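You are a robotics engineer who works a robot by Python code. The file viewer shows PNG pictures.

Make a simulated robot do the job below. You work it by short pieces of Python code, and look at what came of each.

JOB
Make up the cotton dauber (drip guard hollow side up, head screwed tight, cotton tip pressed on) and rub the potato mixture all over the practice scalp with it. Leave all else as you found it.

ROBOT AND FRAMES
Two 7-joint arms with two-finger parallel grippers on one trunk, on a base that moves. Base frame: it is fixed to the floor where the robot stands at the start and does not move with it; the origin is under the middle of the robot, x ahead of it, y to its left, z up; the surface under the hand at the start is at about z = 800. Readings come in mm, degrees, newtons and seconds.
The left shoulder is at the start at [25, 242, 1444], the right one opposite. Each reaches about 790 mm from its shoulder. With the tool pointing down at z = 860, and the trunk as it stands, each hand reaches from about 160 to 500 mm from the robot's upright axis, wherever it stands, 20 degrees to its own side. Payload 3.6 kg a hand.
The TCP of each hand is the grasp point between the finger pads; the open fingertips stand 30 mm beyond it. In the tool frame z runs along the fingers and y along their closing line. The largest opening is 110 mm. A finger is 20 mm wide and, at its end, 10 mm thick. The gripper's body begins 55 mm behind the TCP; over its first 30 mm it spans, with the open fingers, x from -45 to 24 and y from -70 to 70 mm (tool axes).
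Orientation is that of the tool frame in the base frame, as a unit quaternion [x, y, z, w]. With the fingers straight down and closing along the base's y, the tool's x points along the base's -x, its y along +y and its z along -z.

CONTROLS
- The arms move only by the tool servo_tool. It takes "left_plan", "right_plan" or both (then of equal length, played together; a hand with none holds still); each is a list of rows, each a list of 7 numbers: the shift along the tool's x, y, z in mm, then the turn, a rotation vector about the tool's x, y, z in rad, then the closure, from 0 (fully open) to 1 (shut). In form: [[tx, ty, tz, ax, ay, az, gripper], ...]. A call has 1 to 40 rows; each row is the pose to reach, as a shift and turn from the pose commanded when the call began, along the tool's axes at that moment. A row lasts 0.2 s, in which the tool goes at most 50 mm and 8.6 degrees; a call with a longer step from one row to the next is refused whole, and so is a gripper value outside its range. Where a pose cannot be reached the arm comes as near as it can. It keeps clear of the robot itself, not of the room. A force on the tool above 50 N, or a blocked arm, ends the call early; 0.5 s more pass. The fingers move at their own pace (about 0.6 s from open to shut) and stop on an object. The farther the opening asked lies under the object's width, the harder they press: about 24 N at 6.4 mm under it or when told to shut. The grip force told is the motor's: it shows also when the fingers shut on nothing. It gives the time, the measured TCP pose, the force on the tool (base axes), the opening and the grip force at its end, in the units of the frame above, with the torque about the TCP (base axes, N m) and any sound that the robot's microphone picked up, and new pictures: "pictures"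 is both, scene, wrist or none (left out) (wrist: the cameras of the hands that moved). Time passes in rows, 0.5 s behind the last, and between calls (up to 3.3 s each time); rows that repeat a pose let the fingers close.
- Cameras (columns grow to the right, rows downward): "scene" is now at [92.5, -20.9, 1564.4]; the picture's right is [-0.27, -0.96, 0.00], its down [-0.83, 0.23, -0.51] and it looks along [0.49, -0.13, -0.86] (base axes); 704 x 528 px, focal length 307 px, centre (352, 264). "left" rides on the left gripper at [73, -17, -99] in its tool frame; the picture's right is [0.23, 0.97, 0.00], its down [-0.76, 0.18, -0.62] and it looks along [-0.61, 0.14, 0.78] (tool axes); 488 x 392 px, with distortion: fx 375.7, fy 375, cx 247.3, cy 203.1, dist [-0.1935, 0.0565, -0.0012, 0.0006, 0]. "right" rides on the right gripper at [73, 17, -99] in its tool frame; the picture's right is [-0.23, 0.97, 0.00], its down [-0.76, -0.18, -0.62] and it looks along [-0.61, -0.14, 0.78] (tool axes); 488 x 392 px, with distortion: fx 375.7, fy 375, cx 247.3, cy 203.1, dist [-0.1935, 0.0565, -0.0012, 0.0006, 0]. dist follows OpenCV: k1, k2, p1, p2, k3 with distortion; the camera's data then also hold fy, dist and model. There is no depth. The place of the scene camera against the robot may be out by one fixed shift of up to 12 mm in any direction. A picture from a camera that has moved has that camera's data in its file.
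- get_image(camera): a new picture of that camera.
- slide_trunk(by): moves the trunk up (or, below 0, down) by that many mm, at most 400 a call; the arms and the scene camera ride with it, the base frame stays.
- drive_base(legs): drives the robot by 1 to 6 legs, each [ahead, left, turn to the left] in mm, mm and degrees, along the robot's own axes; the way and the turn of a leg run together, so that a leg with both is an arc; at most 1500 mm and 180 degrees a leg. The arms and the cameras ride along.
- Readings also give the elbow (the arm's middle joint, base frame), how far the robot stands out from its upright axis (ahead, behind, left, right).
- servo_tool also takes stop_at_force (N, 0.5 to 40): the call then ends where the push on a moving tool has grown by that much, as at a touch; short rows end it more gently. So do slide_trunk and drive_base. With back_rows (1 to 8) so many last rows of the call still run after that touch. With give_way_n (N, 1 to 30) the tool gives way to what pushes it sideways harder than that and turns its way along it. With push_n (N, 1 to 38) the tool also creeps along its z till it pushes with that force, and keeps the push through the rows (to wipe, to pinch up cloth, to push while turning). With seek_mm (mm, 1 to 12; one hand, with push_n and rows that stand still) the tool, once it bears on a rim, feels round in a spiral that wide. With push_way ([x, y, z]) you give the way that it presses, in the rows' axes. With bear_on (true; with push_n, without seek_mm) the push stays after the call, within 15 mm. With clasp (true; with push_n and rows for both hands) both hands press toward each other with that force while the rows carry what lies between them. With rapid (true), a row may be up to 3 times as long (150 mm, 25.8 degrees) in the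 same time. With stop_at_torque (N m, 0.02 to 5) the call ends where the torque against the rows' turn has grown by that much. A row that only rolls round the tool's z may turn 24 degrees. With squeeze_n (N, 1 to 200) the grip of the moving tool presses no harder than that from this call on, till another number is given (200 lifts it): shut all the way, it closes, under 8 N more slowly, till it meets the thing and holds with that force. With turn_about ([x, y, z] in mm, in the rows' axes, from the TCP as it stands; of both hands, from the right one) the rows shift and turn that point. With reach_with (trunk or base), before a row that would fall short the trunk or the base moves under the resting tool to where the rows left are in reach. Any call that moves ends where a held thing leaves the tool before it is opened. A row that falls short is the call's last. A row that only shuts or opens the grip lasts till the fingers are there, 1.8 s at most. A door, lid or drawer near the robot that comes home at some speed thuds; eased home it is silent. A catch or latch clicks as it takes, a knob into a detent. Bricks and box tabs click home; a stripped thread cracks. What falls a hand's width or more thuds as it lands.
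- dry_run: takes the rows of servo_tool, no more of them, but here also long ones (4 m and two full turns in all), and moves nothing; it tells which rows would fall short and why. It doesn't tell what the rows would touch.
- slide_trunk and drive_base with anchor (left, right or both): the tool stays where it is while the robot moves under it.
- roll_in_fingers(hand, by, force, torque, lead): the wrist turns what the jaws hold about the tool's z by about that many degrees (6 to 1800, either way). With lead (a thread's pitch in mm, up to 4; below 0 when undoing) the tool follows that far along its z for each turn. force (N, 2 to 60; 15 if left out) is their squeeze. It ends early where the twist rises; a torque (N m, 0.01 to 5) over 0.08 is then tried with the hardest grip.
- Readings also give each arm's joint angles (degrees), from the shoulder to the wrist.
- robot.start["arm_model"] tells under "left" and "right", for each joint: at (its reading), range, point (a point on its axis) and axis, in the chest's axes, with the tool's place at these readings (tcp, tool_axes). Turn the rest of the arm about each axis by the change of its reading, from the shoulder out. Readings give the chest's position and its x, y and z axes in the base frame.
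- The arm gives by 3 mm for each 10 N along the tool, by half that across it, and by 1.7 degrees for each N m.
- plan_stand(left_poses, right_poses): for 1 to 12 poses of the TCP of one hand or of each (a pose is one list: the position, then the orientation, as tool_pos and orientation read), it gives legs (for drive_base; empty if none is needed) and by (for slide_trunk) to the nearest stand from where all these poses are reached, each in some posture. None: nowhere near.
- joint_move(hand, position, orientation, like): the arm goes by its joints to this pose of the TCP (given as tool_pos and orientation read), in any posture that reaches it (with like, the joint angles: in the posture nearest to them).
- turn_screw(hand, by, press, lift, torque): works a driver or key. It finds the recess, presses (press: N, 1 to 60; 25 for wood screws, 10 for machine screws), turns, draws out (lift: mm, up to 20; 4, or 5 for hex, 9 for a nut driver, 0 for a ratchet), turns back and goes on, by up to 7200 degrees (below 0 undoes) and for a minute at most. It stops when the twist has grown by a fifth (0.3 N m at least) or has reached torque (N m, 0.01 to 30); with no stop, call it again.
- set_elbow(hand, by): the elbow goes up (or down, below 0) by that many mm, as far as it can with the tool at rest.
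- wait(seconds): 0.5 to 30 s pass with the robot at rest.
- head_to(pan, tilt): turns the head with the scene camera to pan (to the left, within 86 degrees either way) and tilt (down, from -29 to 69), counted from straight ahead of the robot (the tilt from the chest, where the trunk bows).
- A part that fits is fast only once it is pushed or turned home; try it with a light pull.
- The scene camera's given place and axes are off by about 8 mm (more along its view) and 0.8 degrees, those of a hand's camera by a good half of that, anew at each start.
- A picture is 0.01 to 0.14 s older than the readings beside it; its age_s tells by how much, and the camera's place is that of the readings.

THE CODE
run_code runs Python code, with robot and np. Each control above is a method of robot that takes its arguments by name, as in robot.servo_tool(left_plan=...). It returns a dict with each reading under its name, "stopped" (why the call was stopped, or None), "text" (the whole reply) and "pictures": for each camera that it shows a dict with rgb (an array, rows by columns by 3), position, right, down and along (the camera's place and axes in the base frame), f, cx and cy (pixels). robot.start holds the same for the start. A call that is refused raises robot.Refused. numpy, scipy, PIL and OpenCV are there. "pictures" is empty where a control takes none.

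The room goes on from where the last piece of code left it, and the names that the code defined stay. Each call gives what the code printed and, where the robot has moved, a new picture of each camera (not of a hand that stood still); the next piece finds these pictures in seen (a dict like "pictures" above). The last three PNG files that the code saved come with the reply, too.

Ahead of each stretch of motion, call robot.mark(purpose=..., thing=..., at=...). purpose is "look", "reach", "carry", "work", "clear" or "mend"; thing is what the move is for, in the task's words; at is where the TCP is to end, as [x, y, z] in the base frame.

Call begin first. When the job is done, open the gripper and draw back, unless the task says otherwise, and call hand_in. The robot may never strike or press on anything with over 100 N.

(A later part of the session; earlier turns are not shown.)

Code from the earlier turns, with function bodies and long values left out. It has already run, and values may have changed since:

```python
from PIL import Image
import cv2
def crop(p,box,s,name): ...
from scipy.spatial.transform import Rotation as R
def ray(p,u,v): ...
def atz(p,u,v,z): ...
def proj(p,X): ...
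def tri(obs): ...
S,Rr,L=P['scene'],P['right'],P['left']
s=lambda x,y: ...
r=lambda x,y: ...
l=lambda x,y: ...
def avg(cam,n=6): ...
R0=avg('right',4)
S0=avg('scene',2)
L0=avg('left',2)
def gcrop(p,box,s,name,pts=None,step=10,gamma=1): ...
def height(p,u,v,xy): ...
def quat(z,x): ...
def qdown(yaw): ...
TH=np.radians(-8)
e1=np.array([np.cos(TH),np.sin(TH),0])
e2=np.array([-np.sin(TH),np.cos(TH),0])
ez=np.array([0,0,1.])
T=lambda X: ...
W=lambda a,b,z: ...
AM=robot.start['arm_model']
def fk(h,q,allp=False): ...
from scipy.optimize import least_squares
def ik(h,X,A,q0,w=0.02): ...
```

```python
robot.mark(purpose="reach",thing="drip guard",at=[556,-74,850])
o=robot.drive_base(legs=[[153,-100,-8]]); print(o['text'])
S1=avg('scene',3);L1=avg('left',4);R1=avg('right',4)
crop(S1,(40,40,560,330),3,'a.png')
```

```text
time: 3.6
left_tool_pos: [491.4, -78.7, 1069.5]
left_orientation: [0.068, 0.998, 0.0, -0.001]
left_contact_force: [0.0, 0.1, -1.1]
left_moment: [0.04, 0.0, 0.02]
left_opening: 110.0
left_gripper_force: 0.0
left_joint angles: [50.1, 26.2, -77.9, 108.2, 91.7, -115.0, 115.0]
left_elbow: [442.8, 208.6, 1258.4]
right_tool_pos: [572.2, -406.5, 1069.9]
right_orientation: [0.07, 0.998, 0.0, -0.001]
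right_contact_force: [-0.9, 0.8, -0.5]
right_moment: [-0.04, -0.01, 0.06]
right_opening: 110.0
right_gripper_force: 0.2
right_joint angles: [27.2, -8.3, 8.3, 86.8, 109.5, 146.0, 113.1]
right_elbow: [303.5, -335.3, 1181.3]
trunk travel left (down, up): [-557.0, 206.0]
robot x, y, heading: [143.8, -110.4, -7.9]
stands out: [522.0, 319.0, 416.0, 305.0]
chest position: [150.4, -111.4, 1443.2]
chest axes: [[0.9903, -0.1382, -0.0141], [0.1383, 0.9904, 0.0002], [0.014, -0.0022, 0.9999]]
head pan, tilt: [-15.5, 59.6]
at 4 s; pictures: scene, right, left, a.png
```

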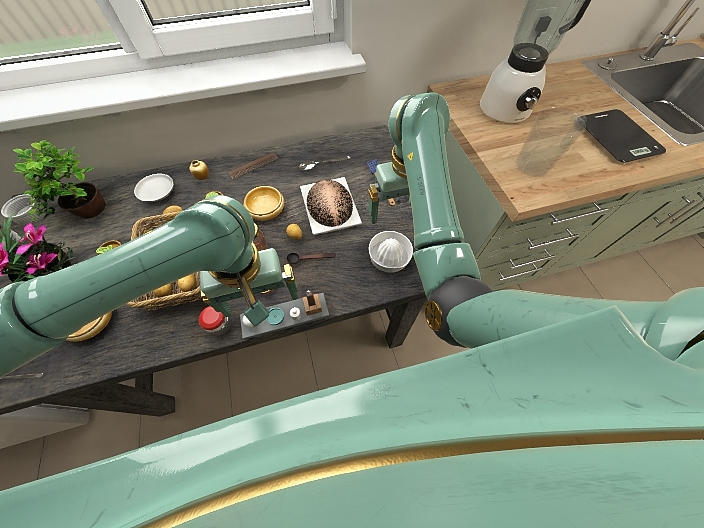

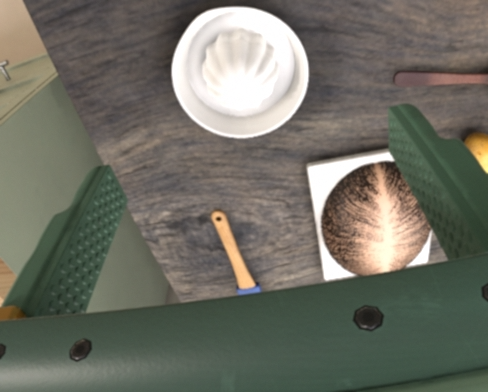

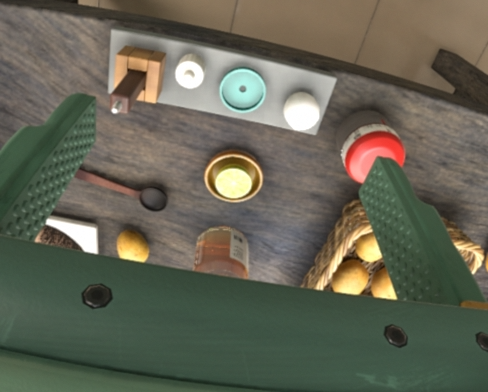

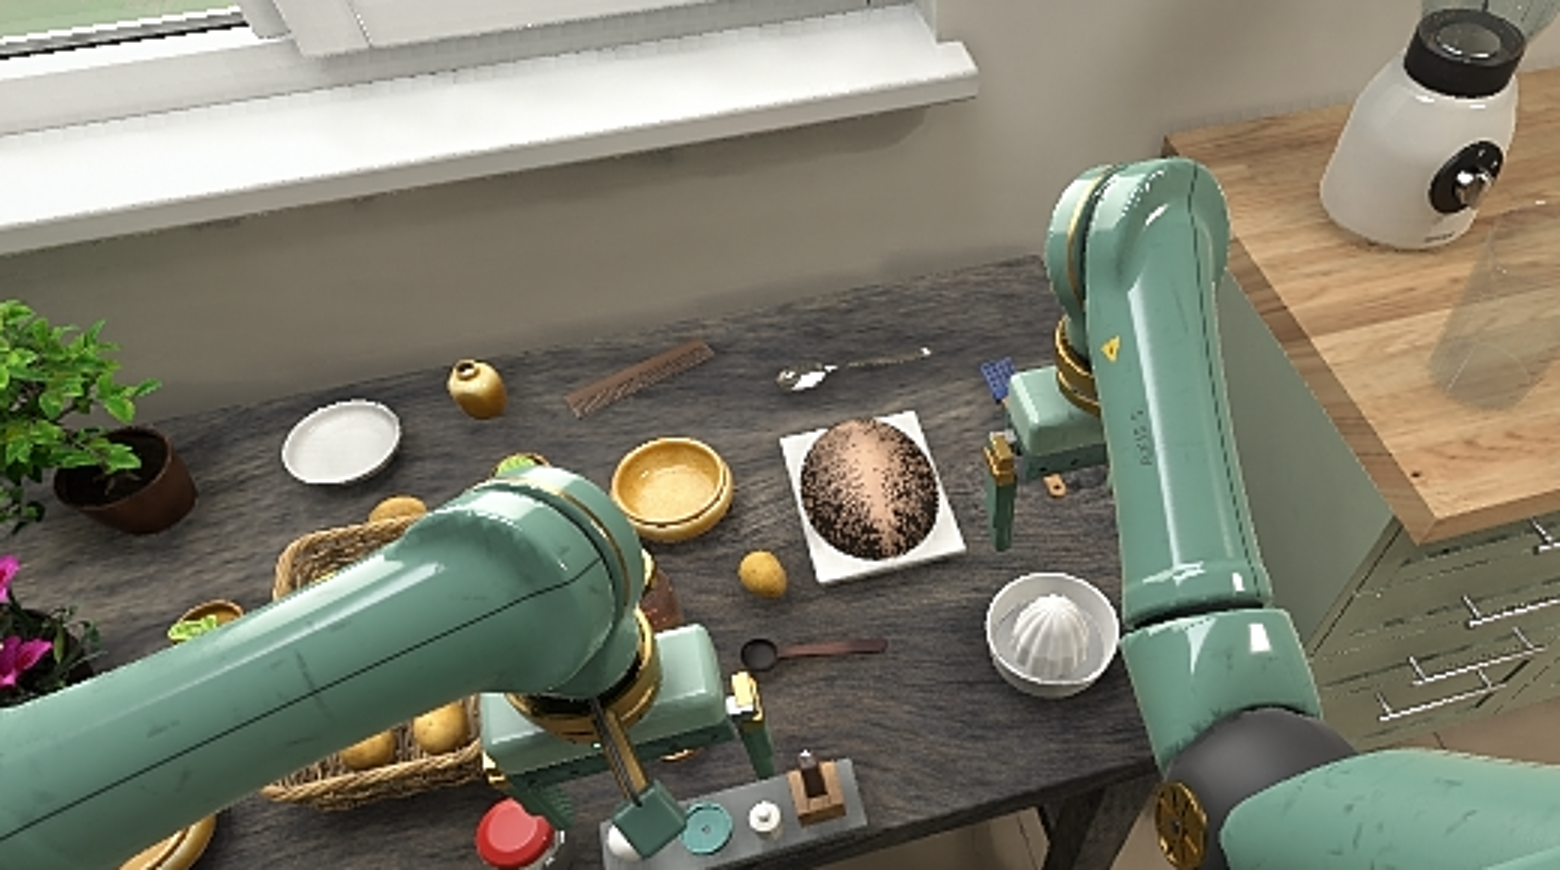

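```python
st=o
def tag(p,o,h):
    p['tcp']=np.array(o[h+'_tool_pos'],float); p['R']=R.from_quat(o[h+'_orientation']).as_matrix(); return p
tag(L1,o,'left');tag(R1,o,'right');tag(L0,robot.start,'left');tag(R0,robot.start,'right')
gcrop(L1,(95,20,225,125),10,'a.png',gamma=1.3)
gcrop(L1,(210,50,345,145),10,'b.png',gamma=1.5)
gcrop(S1,(235,165,375,250),10,'c.png',gamma=1.3)
print((L1['position']-L1['tcp'])@L1['R'],(L0['position']-L0['tcp'])@L0['R'])
```

```text
[ 73.48 -17.62 -97.75] [ 73.3  -17.7  -98.44]
at 4 s; pictures: a.png, b.png, c.png
```

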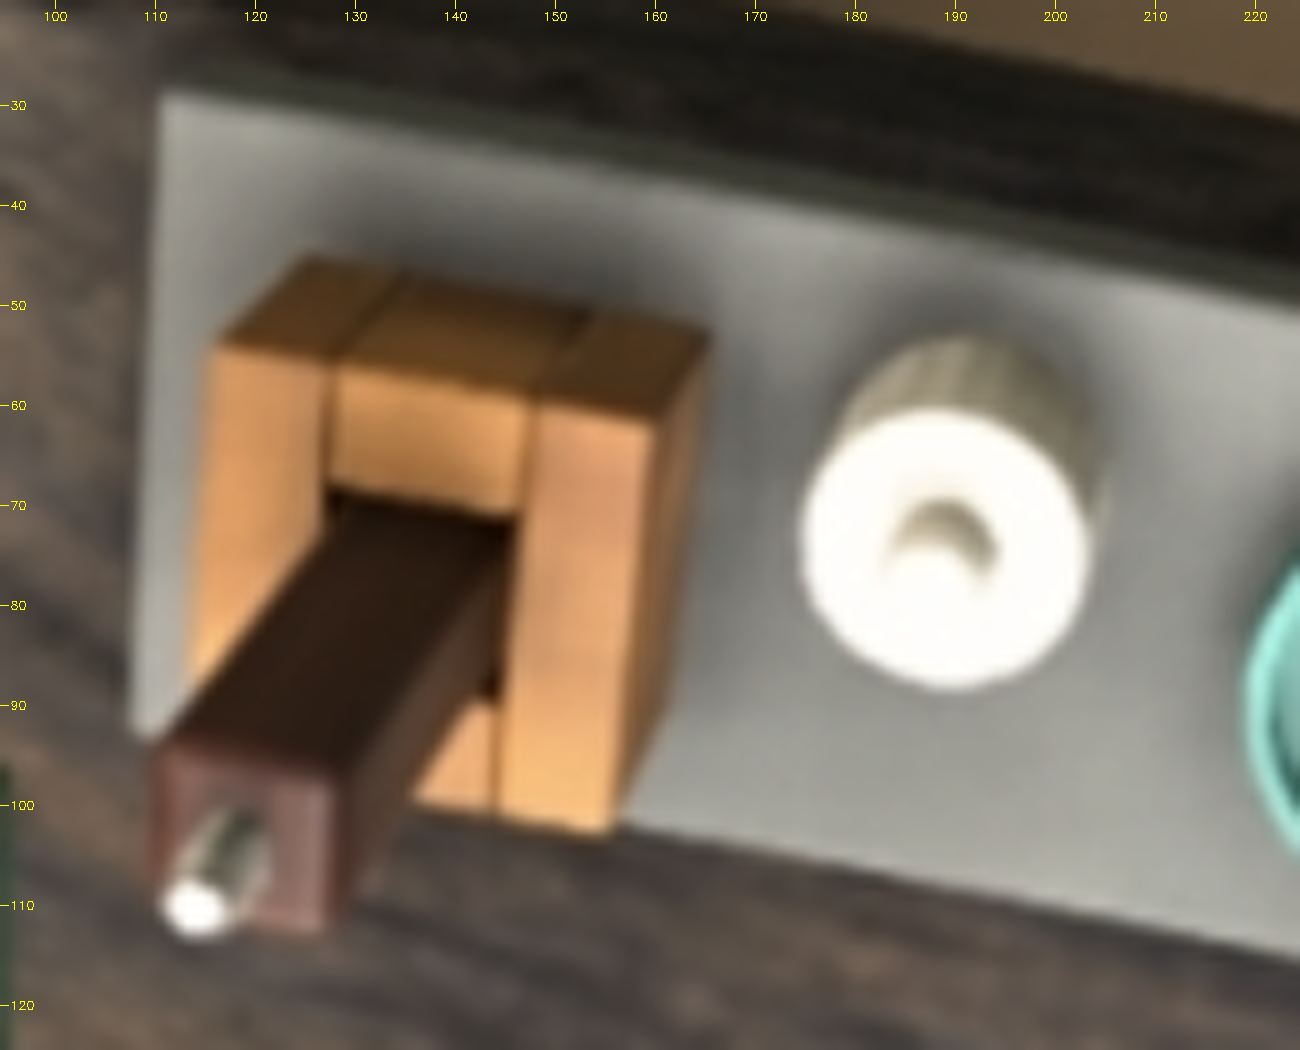

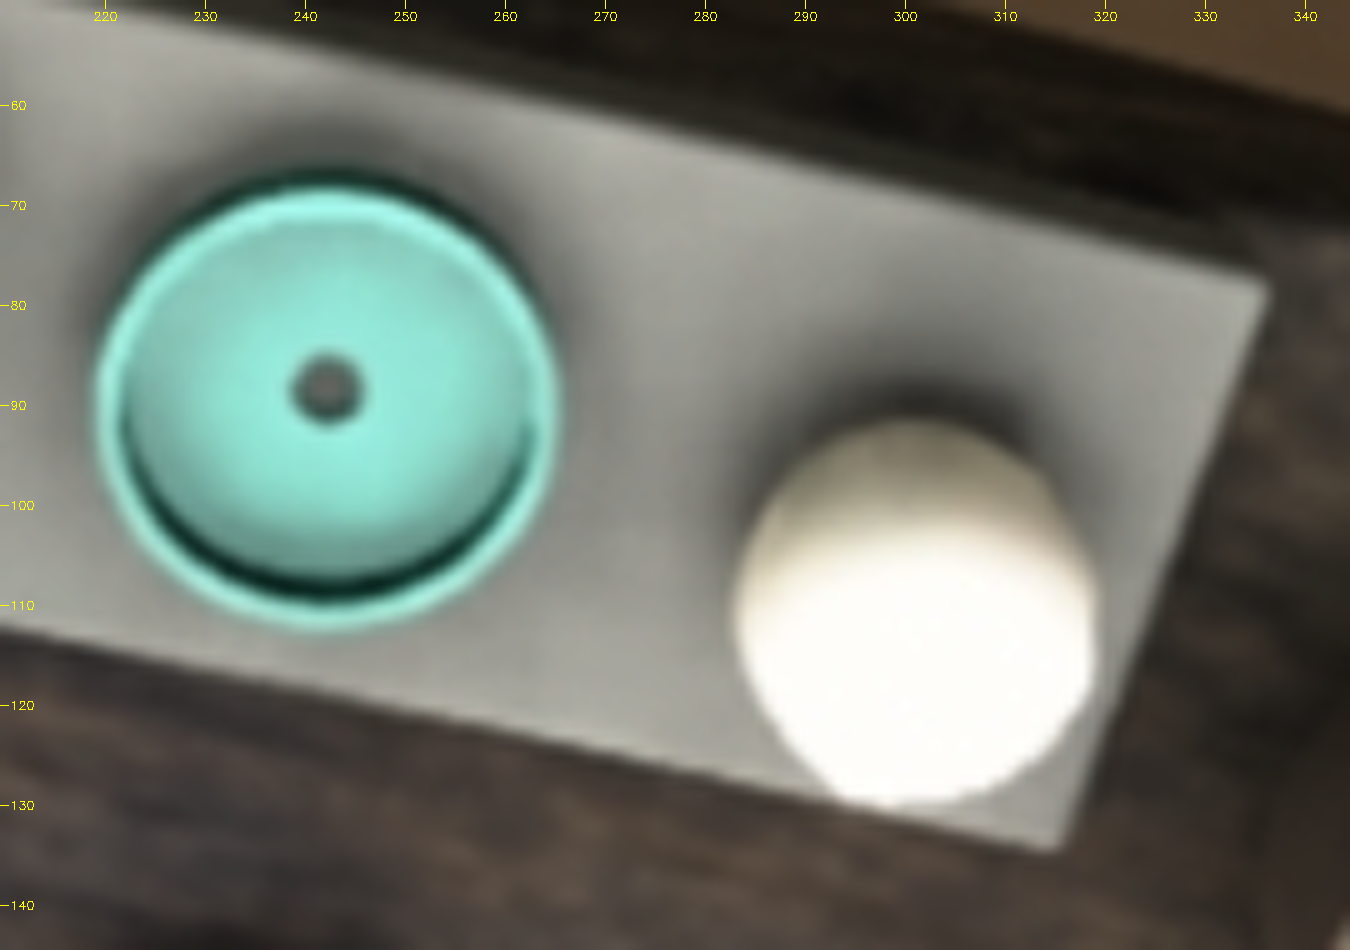

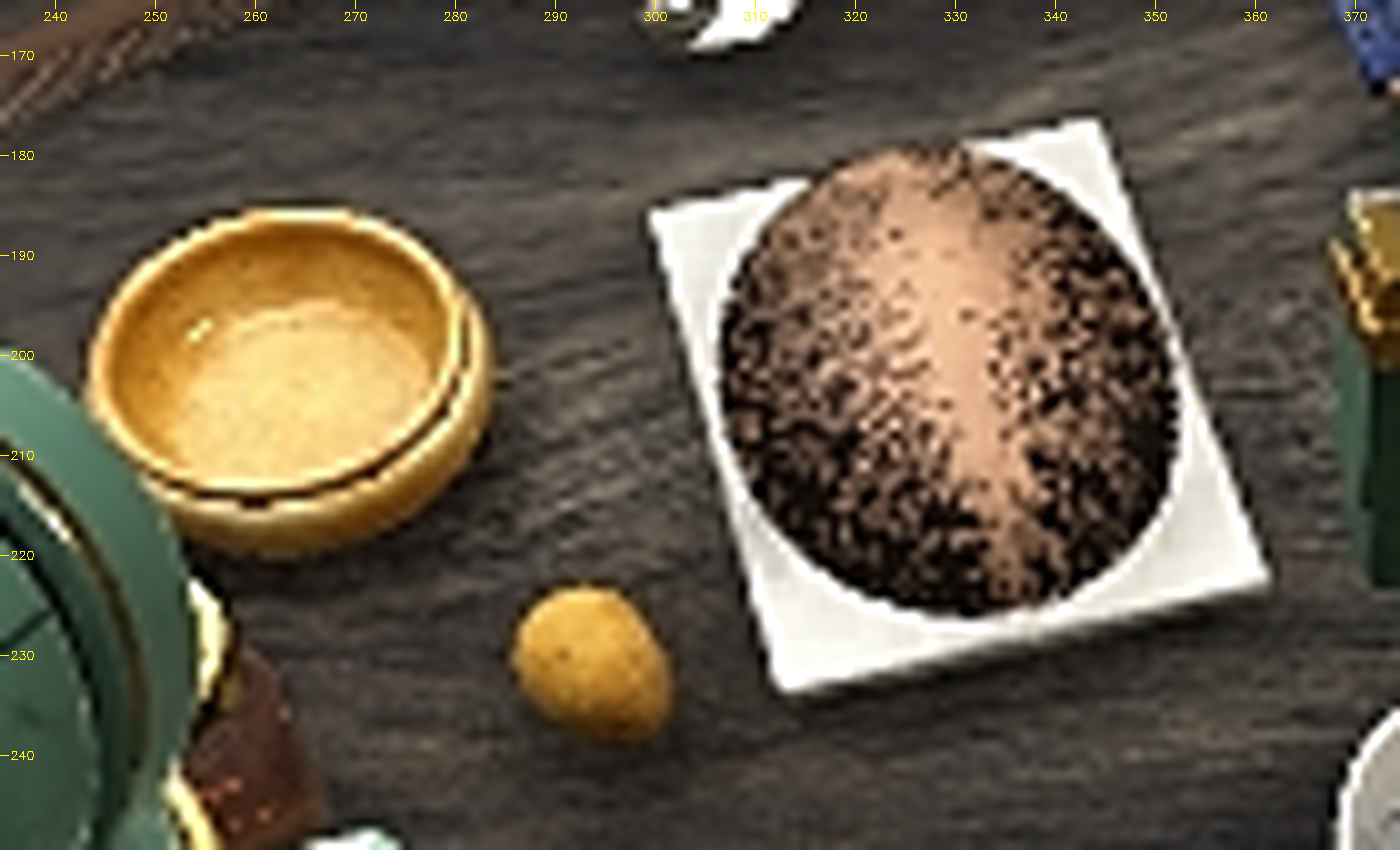

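```python
def toolpts(p,X): return np.atleast_2d(X)@p['R'].T+p['tcp']
F=[[x,y,z] for x in(-10,10) for y in(-55,55,-65,65) for z in (30,20,10,0)]
uv=proj(L1,toolpts(L1,F))
gcrop(L1,(0,80,140,320),5,'a.png',uv,gamma=.6)
gcrop(L1,(340,140,488,360),5,'b.png',uv,gamma=.6)
a=np.array(Image.open('a.png'));b=np.array(Image.open('b.png'))
Image.fromarray(np.hstack([a[:1100],b[:1100]])).save('a.png')
uv=proj(R1,toolpts(R1,F))
gcrop(R1,(0,150,148,370),5,'b.png',uv,gamma=.6)
gcrop(R1,(348,90,488,335),5,'c.png',uv,gamma=.6)
a=np.array(Image.open('b.png'));b=np.array(Image.open('c.png'))
Image.fromarray(np.hstack([a[:1100],b[:1100]])).save('b.png')
gcrop(L0,(55,150,165,230),10,'c.png')
```

```text
at 4 s; pictures: a.png, b.png, c.png
```

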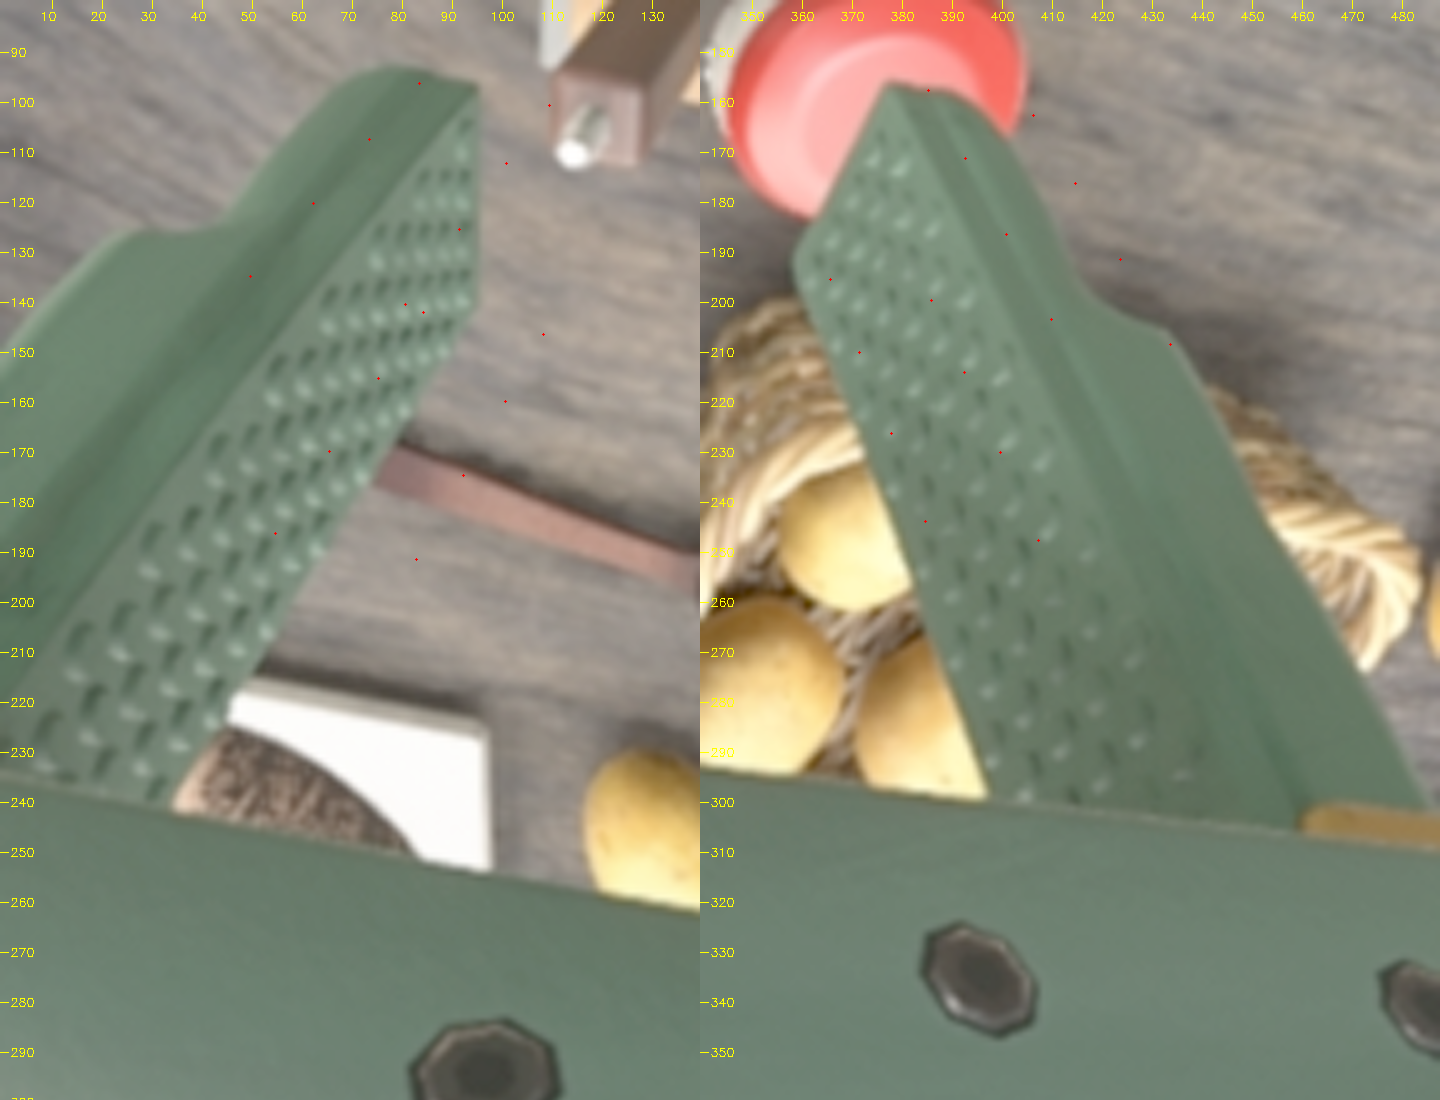

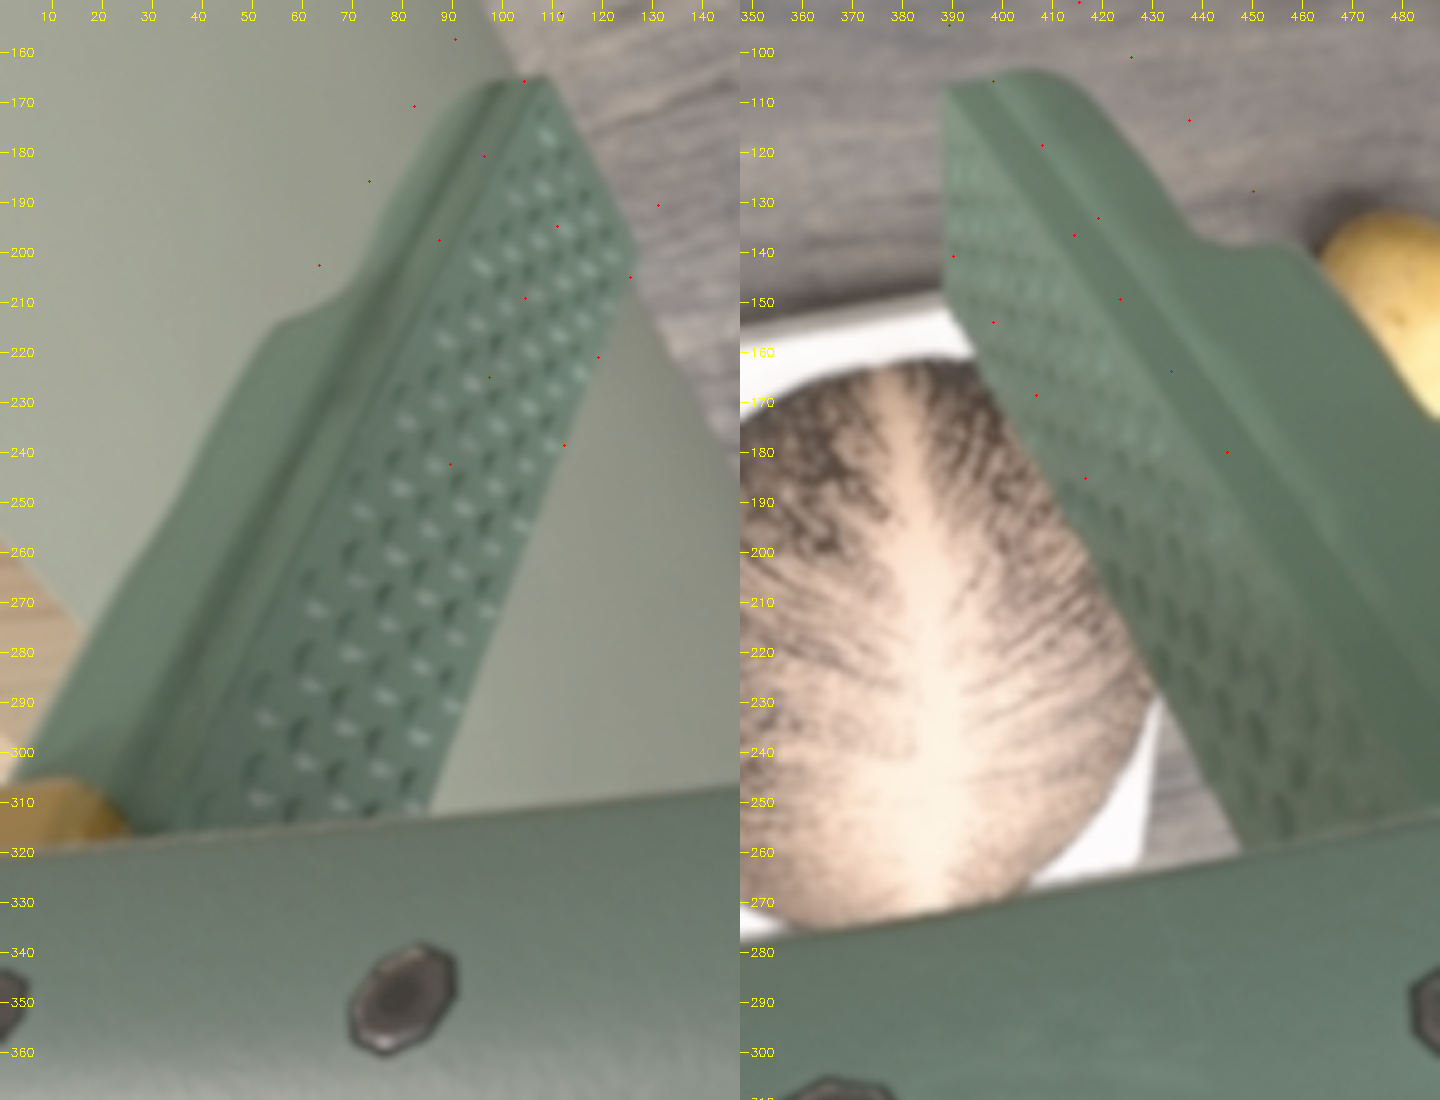

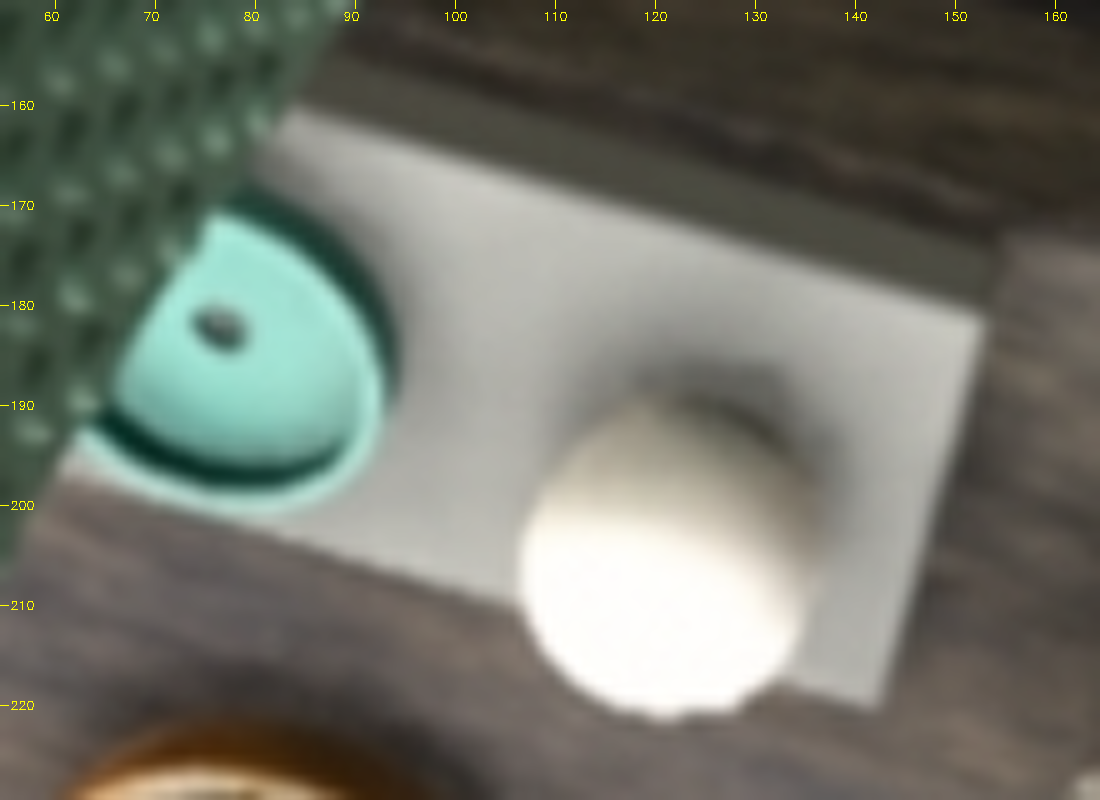

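```python
g=robot.get_image(camera='left'); print(g['text']); 
def CR(p): 
    M=np.stack([p['right'],p['down'],p['along']],1); u,_,vt=np.linalg.svd(M); return u@vt
MOUNT={'left':((L0['position']-L0['tcp'])@L0['R'],L0['R'].T@CR(L0)),'right':((R0['position']-R0['tcp'])@R0['R'],R0['R'].T@CR(R0))}
print(MOUNT,L1['R'].T@CR(L1))
print(L1['position'],R1['position'],(R1['position']-R1['tcp'])@R1['R'])
gcrop(S1,(230,280,340,345),12,'a.png')
gcrop(S0,(285,220,385,275),12,'b.png')
gcrop(R1,(295,135,445,290),8,'c.png')
```

```text
taken
{'left': (array([ 73.3 , -17.7 , -98.44]), array([[ 0.23, -0.76, -0.61],
       [ 0.97,  0.18,  0.14],
       [ 0.  , -0.62,  0.78]])), 'right': (array([  73.33,   16.05, -100.  ]), array([[-0.23, -0.76, -0.61],
       [ 0.97, -0.18, -0.14],
       [ 0.  , -0.62,  0.78]]))} [[ 0.23 -0.76 -0.61]
 [ 0.97  0.18  0.14]
 [-0.   -0.62  0.78]]
[ 416.4  -86.2 1167.4] [ 503.5 -380.7 1168.3] [ 71.82  15.94 -98.26]
at 4 s; pictures: a.png, b.png, c.png
```

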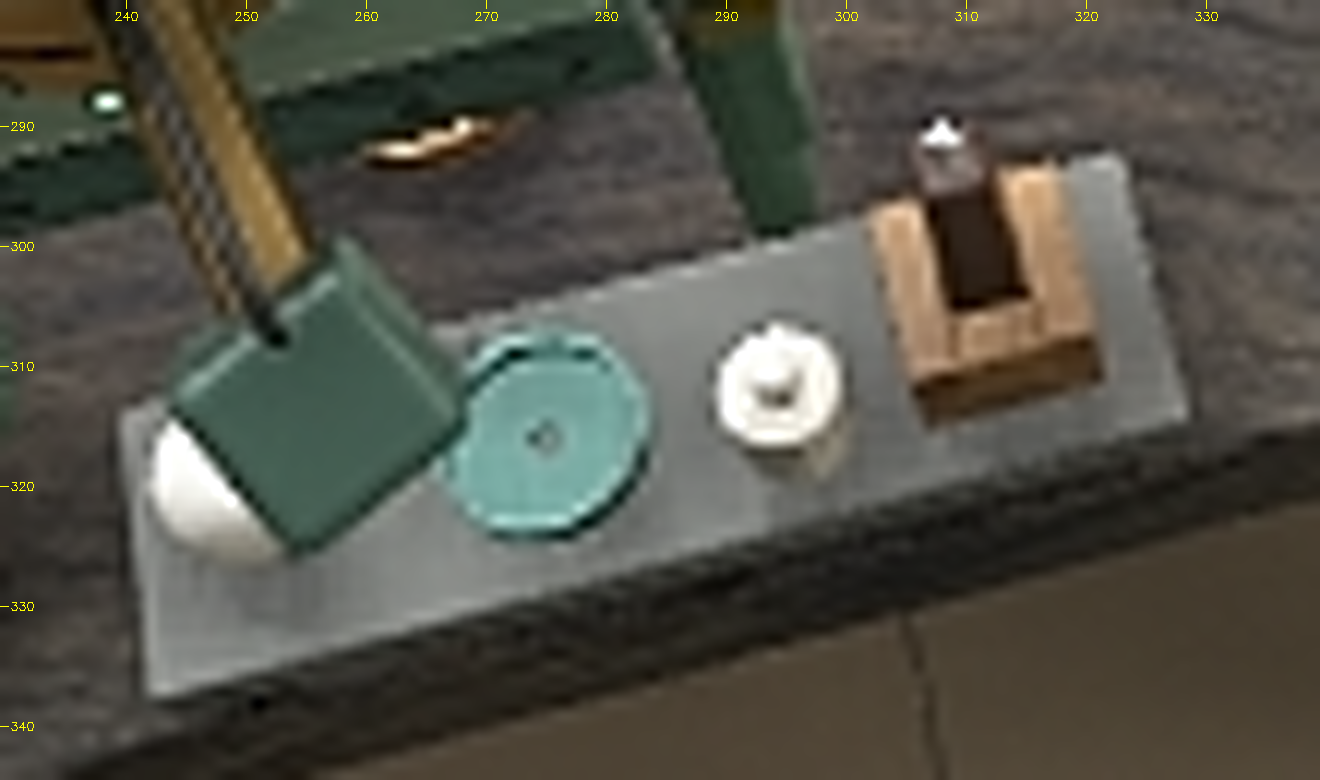

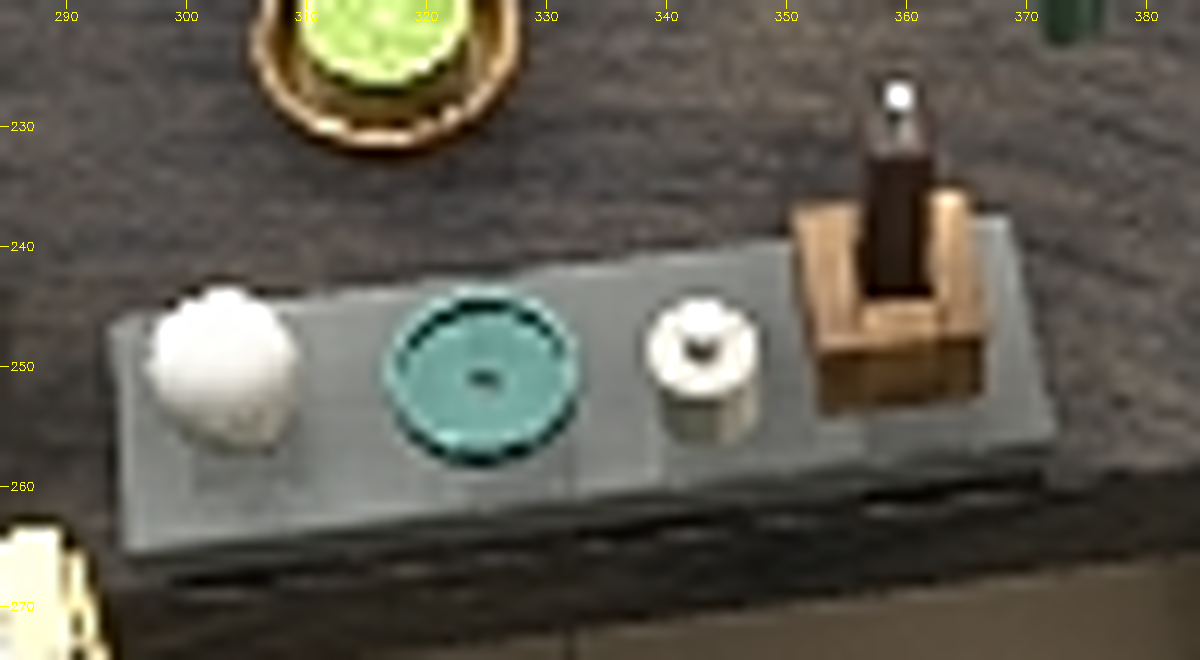

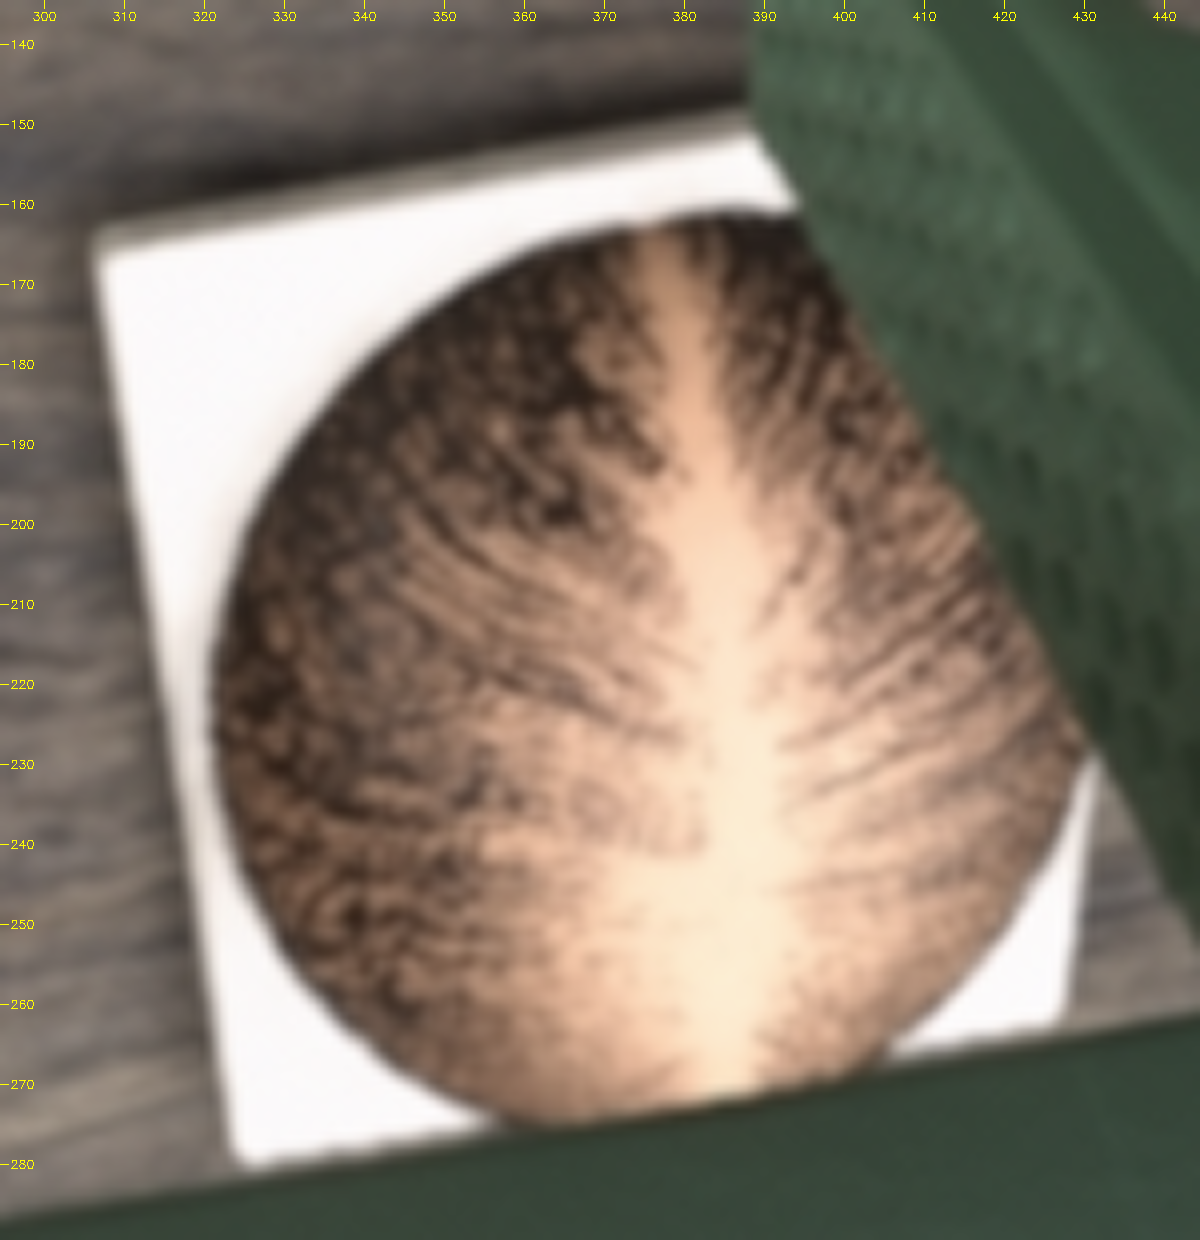

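```python
MR={'left':np.array([[.2281,.9736,0],[-.7614,.1784,-.6232],[-.6068,.1422,.7820]]).T,'right':np.array([[-.2281,.9736,0],[-.7614,-.1784,-.6232],[-.6068,-.1422,.7820]]).T}
MP={'left':np.array([73,-17,-98.7]),'right':np.array([73,17,-98.7])}
def toolcam(h,src):
    p={k:src[k] for k in('f','fy','cx','cy','dist','rgb')}; p.update(position=MP[h],right=MR[h][:,0],down=MR[h][:,1],along=MR[h][:,2]); return p
LT=toolcam('left',L1);RT=toolcam('right',R1)
def cor(p,c):
    q=dict(p);M=CR(p);q['position']=p['position']+M@c[:3];M=M@R.from_rotvec(np.radians(c[3:])).as_matrix()
    q['right'],q['down'],q['along']=M.T;return q
FING={'left':[((10,-55,30),(95.7,96.5)),((-10,-55,30),(95,141.5)),((10,55,30),(377.3,155.5)),((-10,55,30),(357.3,192))],
 'right':[((10,-55,30),(108.7,164)),((-10,-55,30),(127.7,200.5)),((10,55,30),(388,106.7)),((-10,55,30),(388,150))]}
OBS=[('left',L0,0,dict(g=(76.5,182.5),tNL=(153.3,181.5),tFL=(142.3,220.5))),
('right',R0,0,dict(g=(425.3,86),tNR=(292.7,61),tFR=(294.7,122),bNR=(313.2,83),bNL=(357.3,80.5),b0NR=(309,72.5),b0NL=(349.5,70.3),stud=(351,137.7),ht=(347.3,130.2),head=(382.7,85.5),gr=(427.7,88),sNR=(176.3,259.3),sNL=(287,253))),
('left',L1,1,dict(g=(242.3,88.5),gr=(242.3,90.3),tNR=(110.7,28.7),tFR=(107.7,92.7),tNL=(336.7,77.7),tFL=(315.7,134.7),bNR=(115.7,54),bNL=(160.2,61.8),b0NR=(125,45),b0NL=(165.7,52.3),stud=(114.2,110.3),ht=(118.8,103.2),head=(189,74.3),sNL=(97,227.3))),
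('right',R1,1,dict(sNR=(306.7,167),sFR=(323.7,280.3))),
('scene',S0,0,dict(g=(324.8,251),tNL=(295,265.7),tFL=(293.5,246.3),tNR=(372.7,255.7),tFR=(368.3,237.3),stud=(359.4,227.5),head=(343,248.5),bNL=(352.7,248.5),bNR=(366.8,247))),
('scene',S1,1,dict(g=(274.8,316),tNL=(241.8,337.8),tFL=(239.3,313.7),tNR=(328.7,314),tFR=(322.7,292),stud=(307.9,290.6),head=(294.3,311.7),bNL=(305.8,311.2),bNR=(321.2,307),sNL=(312.7,233.8),sNR=(361.5,222.3),sFR=(344.2,176.3),sFL=(299.2,185.8))),
]
def bundle(verbose=True):
    global CC,PT,PC
    names=sorted({k for o in OBS for k in o[3]}); names=[n for n in names if sum(n in o[3] for o in OBS)>1]
    X0=np.array([tri([(o[1],*o[3][n]) for o in OBS if n in o[3]])[0] for n in names])
    cams=['left','right','scene'];no=len(OBS);ns=max(o[2] for o in OBS)+1
    def un(x):
        i=18;pc=x[i:i+6*no].reshape(-1,6);i+=6*no;od=x[i:i+3*ns].reshape(-1,3);i+=3*ns;fg=x[i:i+4];i+=4
        return dict(zip(cams,x[:18].reshape(3,6))),pc,od,fg,dict(zip(names,x[i:].reshape(-1,3)))
    def f(x,show=False):
        C,pc,od,fg,X=un(x);res=[]
        for c in cams: res+=list(C[c]/([4]*3+[.5]*3 if c!='scene' else [10]*3+[.8]*3))
        res+=list((pc/([.4]*3+[.06]*3)).ravel()); res+=list(fg/[.5,.5,.7,.3])
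        for k in range(ns): res+=list(od[k]/([1.5,1.5,.1] if k!=1 else [.01,.01,.001]))
        for h,pt in(('left',LT),('right',RT)):
            Xs=np.array([a for a,b in FING[h]],float);Xs=Xs+np.c_[np.sign(Xs[:,0])*fg[0]+fg[3],np.sign(Xs[:,1])*fg[1],0*Xs[:,0]+fg[2]]
            e=proj(cor(pt,C[h]),Xs)-[b for a,b in FING[h]];res+=list(e.ravel()/.6)
            if show:print(h,'fing',e.ravel())
        for (c,p,k,d),dp in zip(OBS,pc):
            nn=[n for n in d if n in X];Xs=np.array([X[n] for n in nn]);Xs=R.from_rotvec([0,0,np.radians(od[k,2])]).apply(Xs)+[od[k,0],od[k,1],0]
            e=proj(cor(p,C[c]+dp),Xs)-[d[n] for n in nn];res+=list(e.ravel()/.4)
            if show:print(c,k,'rms',np.sqrt((e**2).mean()).round(2),'worst',nn[np.argmax(np.abs(e).max(1))],np.abs(e).max().round(2),dp)
        for grp in (['tNL','tFL','tNR','tFR','b0NR','b0NL'],['sNL','sNR','sFR','sFL'],['bNR','bNL']):
            z=np.array([X[n][2] for n in grp if n in X]);res+=list((z-z.mean())/.3)
        for a,b in(('bNR','b0NR'),('bNL','b0NL'),('g','gr')): res+=list((X[a]-X[b])[:2]/.3)
        return np.array(res)
    x=least_squares(f,np.r_[np.zeros(18+6*no+3*ns+4),X0.ravel()],loss='soft_l1',f_scale=2,x_scale='jac').x
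    CC,PC,od,fg,PT=un(x)
    if verbose:
        f(x,True);print(CC,od,fg)
        for n in names:print(n,PT[n],T(PT[n]))
bundle()
```

```text
left fing [-0.02  0.05  0.36 -0.4  -0.87 -0.19  0.49  0.4 ]
right fing [-0.1   0.07 -0.1  -0.12 -0.34 -0.31  0.62  0.57]
left 0 rms 0.13 worst tFL 0.26 [ 0.12 -0.12  0.04  0.02  0.03  0.  ]
right 0 rms 0.2 worst ht 0.41 [ 0.02 -0.07  0.18 -0.01 -0.   -0.  ]
left 1 rms 0.17 worst ht 0.38 [-0.14  0.36 -0.22 -0.03 -0.03 -0.01]
right 1 rms 0.06 worst sNR 0.1 [-0.02 -0.12 -0.    0.02 -0.   -0.01]
scene 0 rms 0.19 worst tNL 0.35 [ 0.06 -0.03  0.02  0.01  0.02  0.01]
scene 1 rms 0.19 worst bNL 0.54 [-0.06  0.04 -0.01 -0.01 -0.02 -0.01]
{'left': array([ 3.99,  0.58,  2.22,  0.08,  0.02, -0.11]), 'right': array([ 0.97, -2.58,  1.54,  0.25, -0.21, -0.12]), 'scene': array([-0.15, 11.65,  3.02, -0.46,  0.4 ,  0.42])} [[ 0.45 -0.59 -0.02]
 [-0.    0.    0.  ]] [-0.4   0.26 -0.16 -0.01]
b0NL [ 523.83 -148.58  813.68] [539.41 -74.23 813.68]
b0NR [ 518.54 -187.62  813.63] [ 539.6  -113.62  813.63]
bNL [ 523.76 -148.39  843.1 ] [539.32 -74.05 843.1 ]
bNR [ 518.47 -187.67  843.07] [ 539.55 -113.69  843.07]
g [552.31 -74.27 818.61] [557.28   3.32 818.61]
gr [552.25 -74.21 823.9 ] [557.21   3.37 823.9 ]
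head [ 535.42 -123.49  837.65] [547.39 -47.77 837.65]
ht [ 540.79 -170.77  898.24] [559.3  -93.85 898.24]
sFR [ 937.92 -430.03  810.18] [ 988.64 -295.31  810.18]
sNL [ 759.08 -249.68  810.19] [ 786.44 -141.61  810.19]
sNR [ 738.81 -401.52  810.17] [ 787.5  -294.79  810.17]
stud [ 540.77 -170.6   911.07] [559.25 -93.68 911.07]
tFL [597.67   7.47 813.65] [590.81  90.58 813.65]
tFR [ 568.02 -209.35  813.56] [ 591.63 -128.26  813.56]
tNL [533.47  16.29 813.59] [526.01  90.37 813.59]
tNR [ 504.   -200.75  813.56] [ 527.03 -128.65  813.56]
at 4 s; pictures: none, as the robot has not moved
```

```python
from scipy.spatial.transform import Slerp
from scipy.ndimage import gaussian_filter1d
def pose(h): return np.array(st[h+'_tool_pos'],float),R.from_quat(st[h+'_orientation'])
def Rdown(yaw): return R.from_quat(qdown(yaw-8))
G=lambda mm:float(np.clip(1-mm/110,0,1))
GR={'left':0.,'right':0.}
def path(h,wps,v=38,w=7,n=None,blend=12,start=None):
    p0,r0=start or pose(h)
    Ps=[p0]+[np.array(a[0],float) for a in wps];Rs=[r0]+[a[1] for a in wps];Gs=[GR[h]]+[a[2] for a in wps]
    d=[max(np.linalg.norm(Ps[i+1]-Ps[i])/v,np.degrees((Rs[i].inv()*Rs[i+1]).magnitude())/w,.05) for i in range(len(wps))]
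    s=np.r_[0,np.cumsum(d)];u=np.linspace(0,s[-1],600)
    PP=np.stack([np.interp(u,s,np.array(Ps)[:,k]) for k in range(3)],1)
    if blend and len(wps)>1:
        sg=min(blend/v/(u[1]-u[0]),100)
        E=np.vstack([2*PP[0]-PP[:0:-1],PP,2*PP[-1]-PP[-2::-1]]);PP=gaussian_filter1d(E,sg,axis=0)[599:1199]
    if n is None:n=int(np.ceil(s[-1]+1.4))
    k=np.arange(n)+.5;vel=np.minimum(1,np.minimum(k+.4,n-k+.4)/2.2);t=np.minimum(np.cumsum(vel)/vel.sum()*s[-1],s[-1])
    sl=Slerp(s,R.concatenate(Rs))
    return [(np.array([np.interp(a,u,PP[:,k]) for k in range(3)]),sl(a),float(np.interp(a,s,Gs))) for a in t]
def rows(h,tr,start=None):
    p0,r0=start or pose(h)
    return [[*map(float,r0.inv().apply(p-p0)),*map(float,(r0.inv()*r).as_rotvec()),float(g)] for p,r,g in tr]
def rep(o,hs=('left','right')):
    print('t',o['time'],'stopped',o['stopped'])
    for h in hs:
        M=R.from_quat(o[h+'_orientation']).as_matrix()
        print(h,'T',T(np.array(o[h+'_tool_pos'])),'z',(T(M[:,2])*100),'x',T(M[:,0]),'F',o[h+'_contact_force'],'M',o[h+'_moment'],'open',o[h+'_opening'],o[h+'_gripper_force'],'q',o[h+'_joint angles'])
    known=('time','left_','right_','trunk','robot x','stands','chest','head pan')
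    for ln in o['text'].split('\n'):
        if not ln.startswith(known) or 'mean' in ln:print('  >',ln)
def play(tl=None,tr=None,**kw):
    global st
    a={};hs=[]
    if tl:a['left_plan']=rows('left',tl);hs.append('left')
    if tr:a['right_plan']=rows('right',tr);hs.append('right')
    st=robot.servo_tool(**a,**kw)
    if tl:GR['left']=tl[-1][2]
    if tr:GR['right']=tr[-1][2]
    rep(st,hs);return st
def raw(h,rs,**kw):
    global st
    st=robot.servo_tool(**{h+'_plan':[[float(x) for x in r] for r in rs]},**kw);GR[h]=rs[-1][6];rep(st,[h]);return st
def look(h,n=4):
    p=avg(h,n)
    if h!='scene':tag(p,st,h);print('cam in tool',(p['position']-p['tcp'])@p['R'])
    return p
tgt=W(557.2,3.3,900)
robot.mark(purpose="reach",thing="drip guard",at=W(557.2,3.3,845).tolist())
play(tl=path('left',[(tgt,Rdown(55),G(58))]))
L2=look('left')
gcrop(L2,(0,0,488,300),3,'a.png',proj(cor(L2,CC['left']),list(PT.values())),step=20)
```

```text
t 6.1 stopped None
left T [557.04   2.75 900.4 ] z [  -0.07   -0.28 -100.  ] x [-0.57 -0.82  0.  ] F [-0.4, 0.2, 1.3] M [-0.01, -0.02, 0.0] open 57.4 0.1 q [37.7, 13.5, -71.9, 65.5, 66.2, -85.1, 131.2]
  > left joints allow a turn about the tool's z of: [310.0, -60.0]
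cam in tool [ 72.5  -16.99 -97.99]
at 6 s; pictures: scene, left, a.png
```

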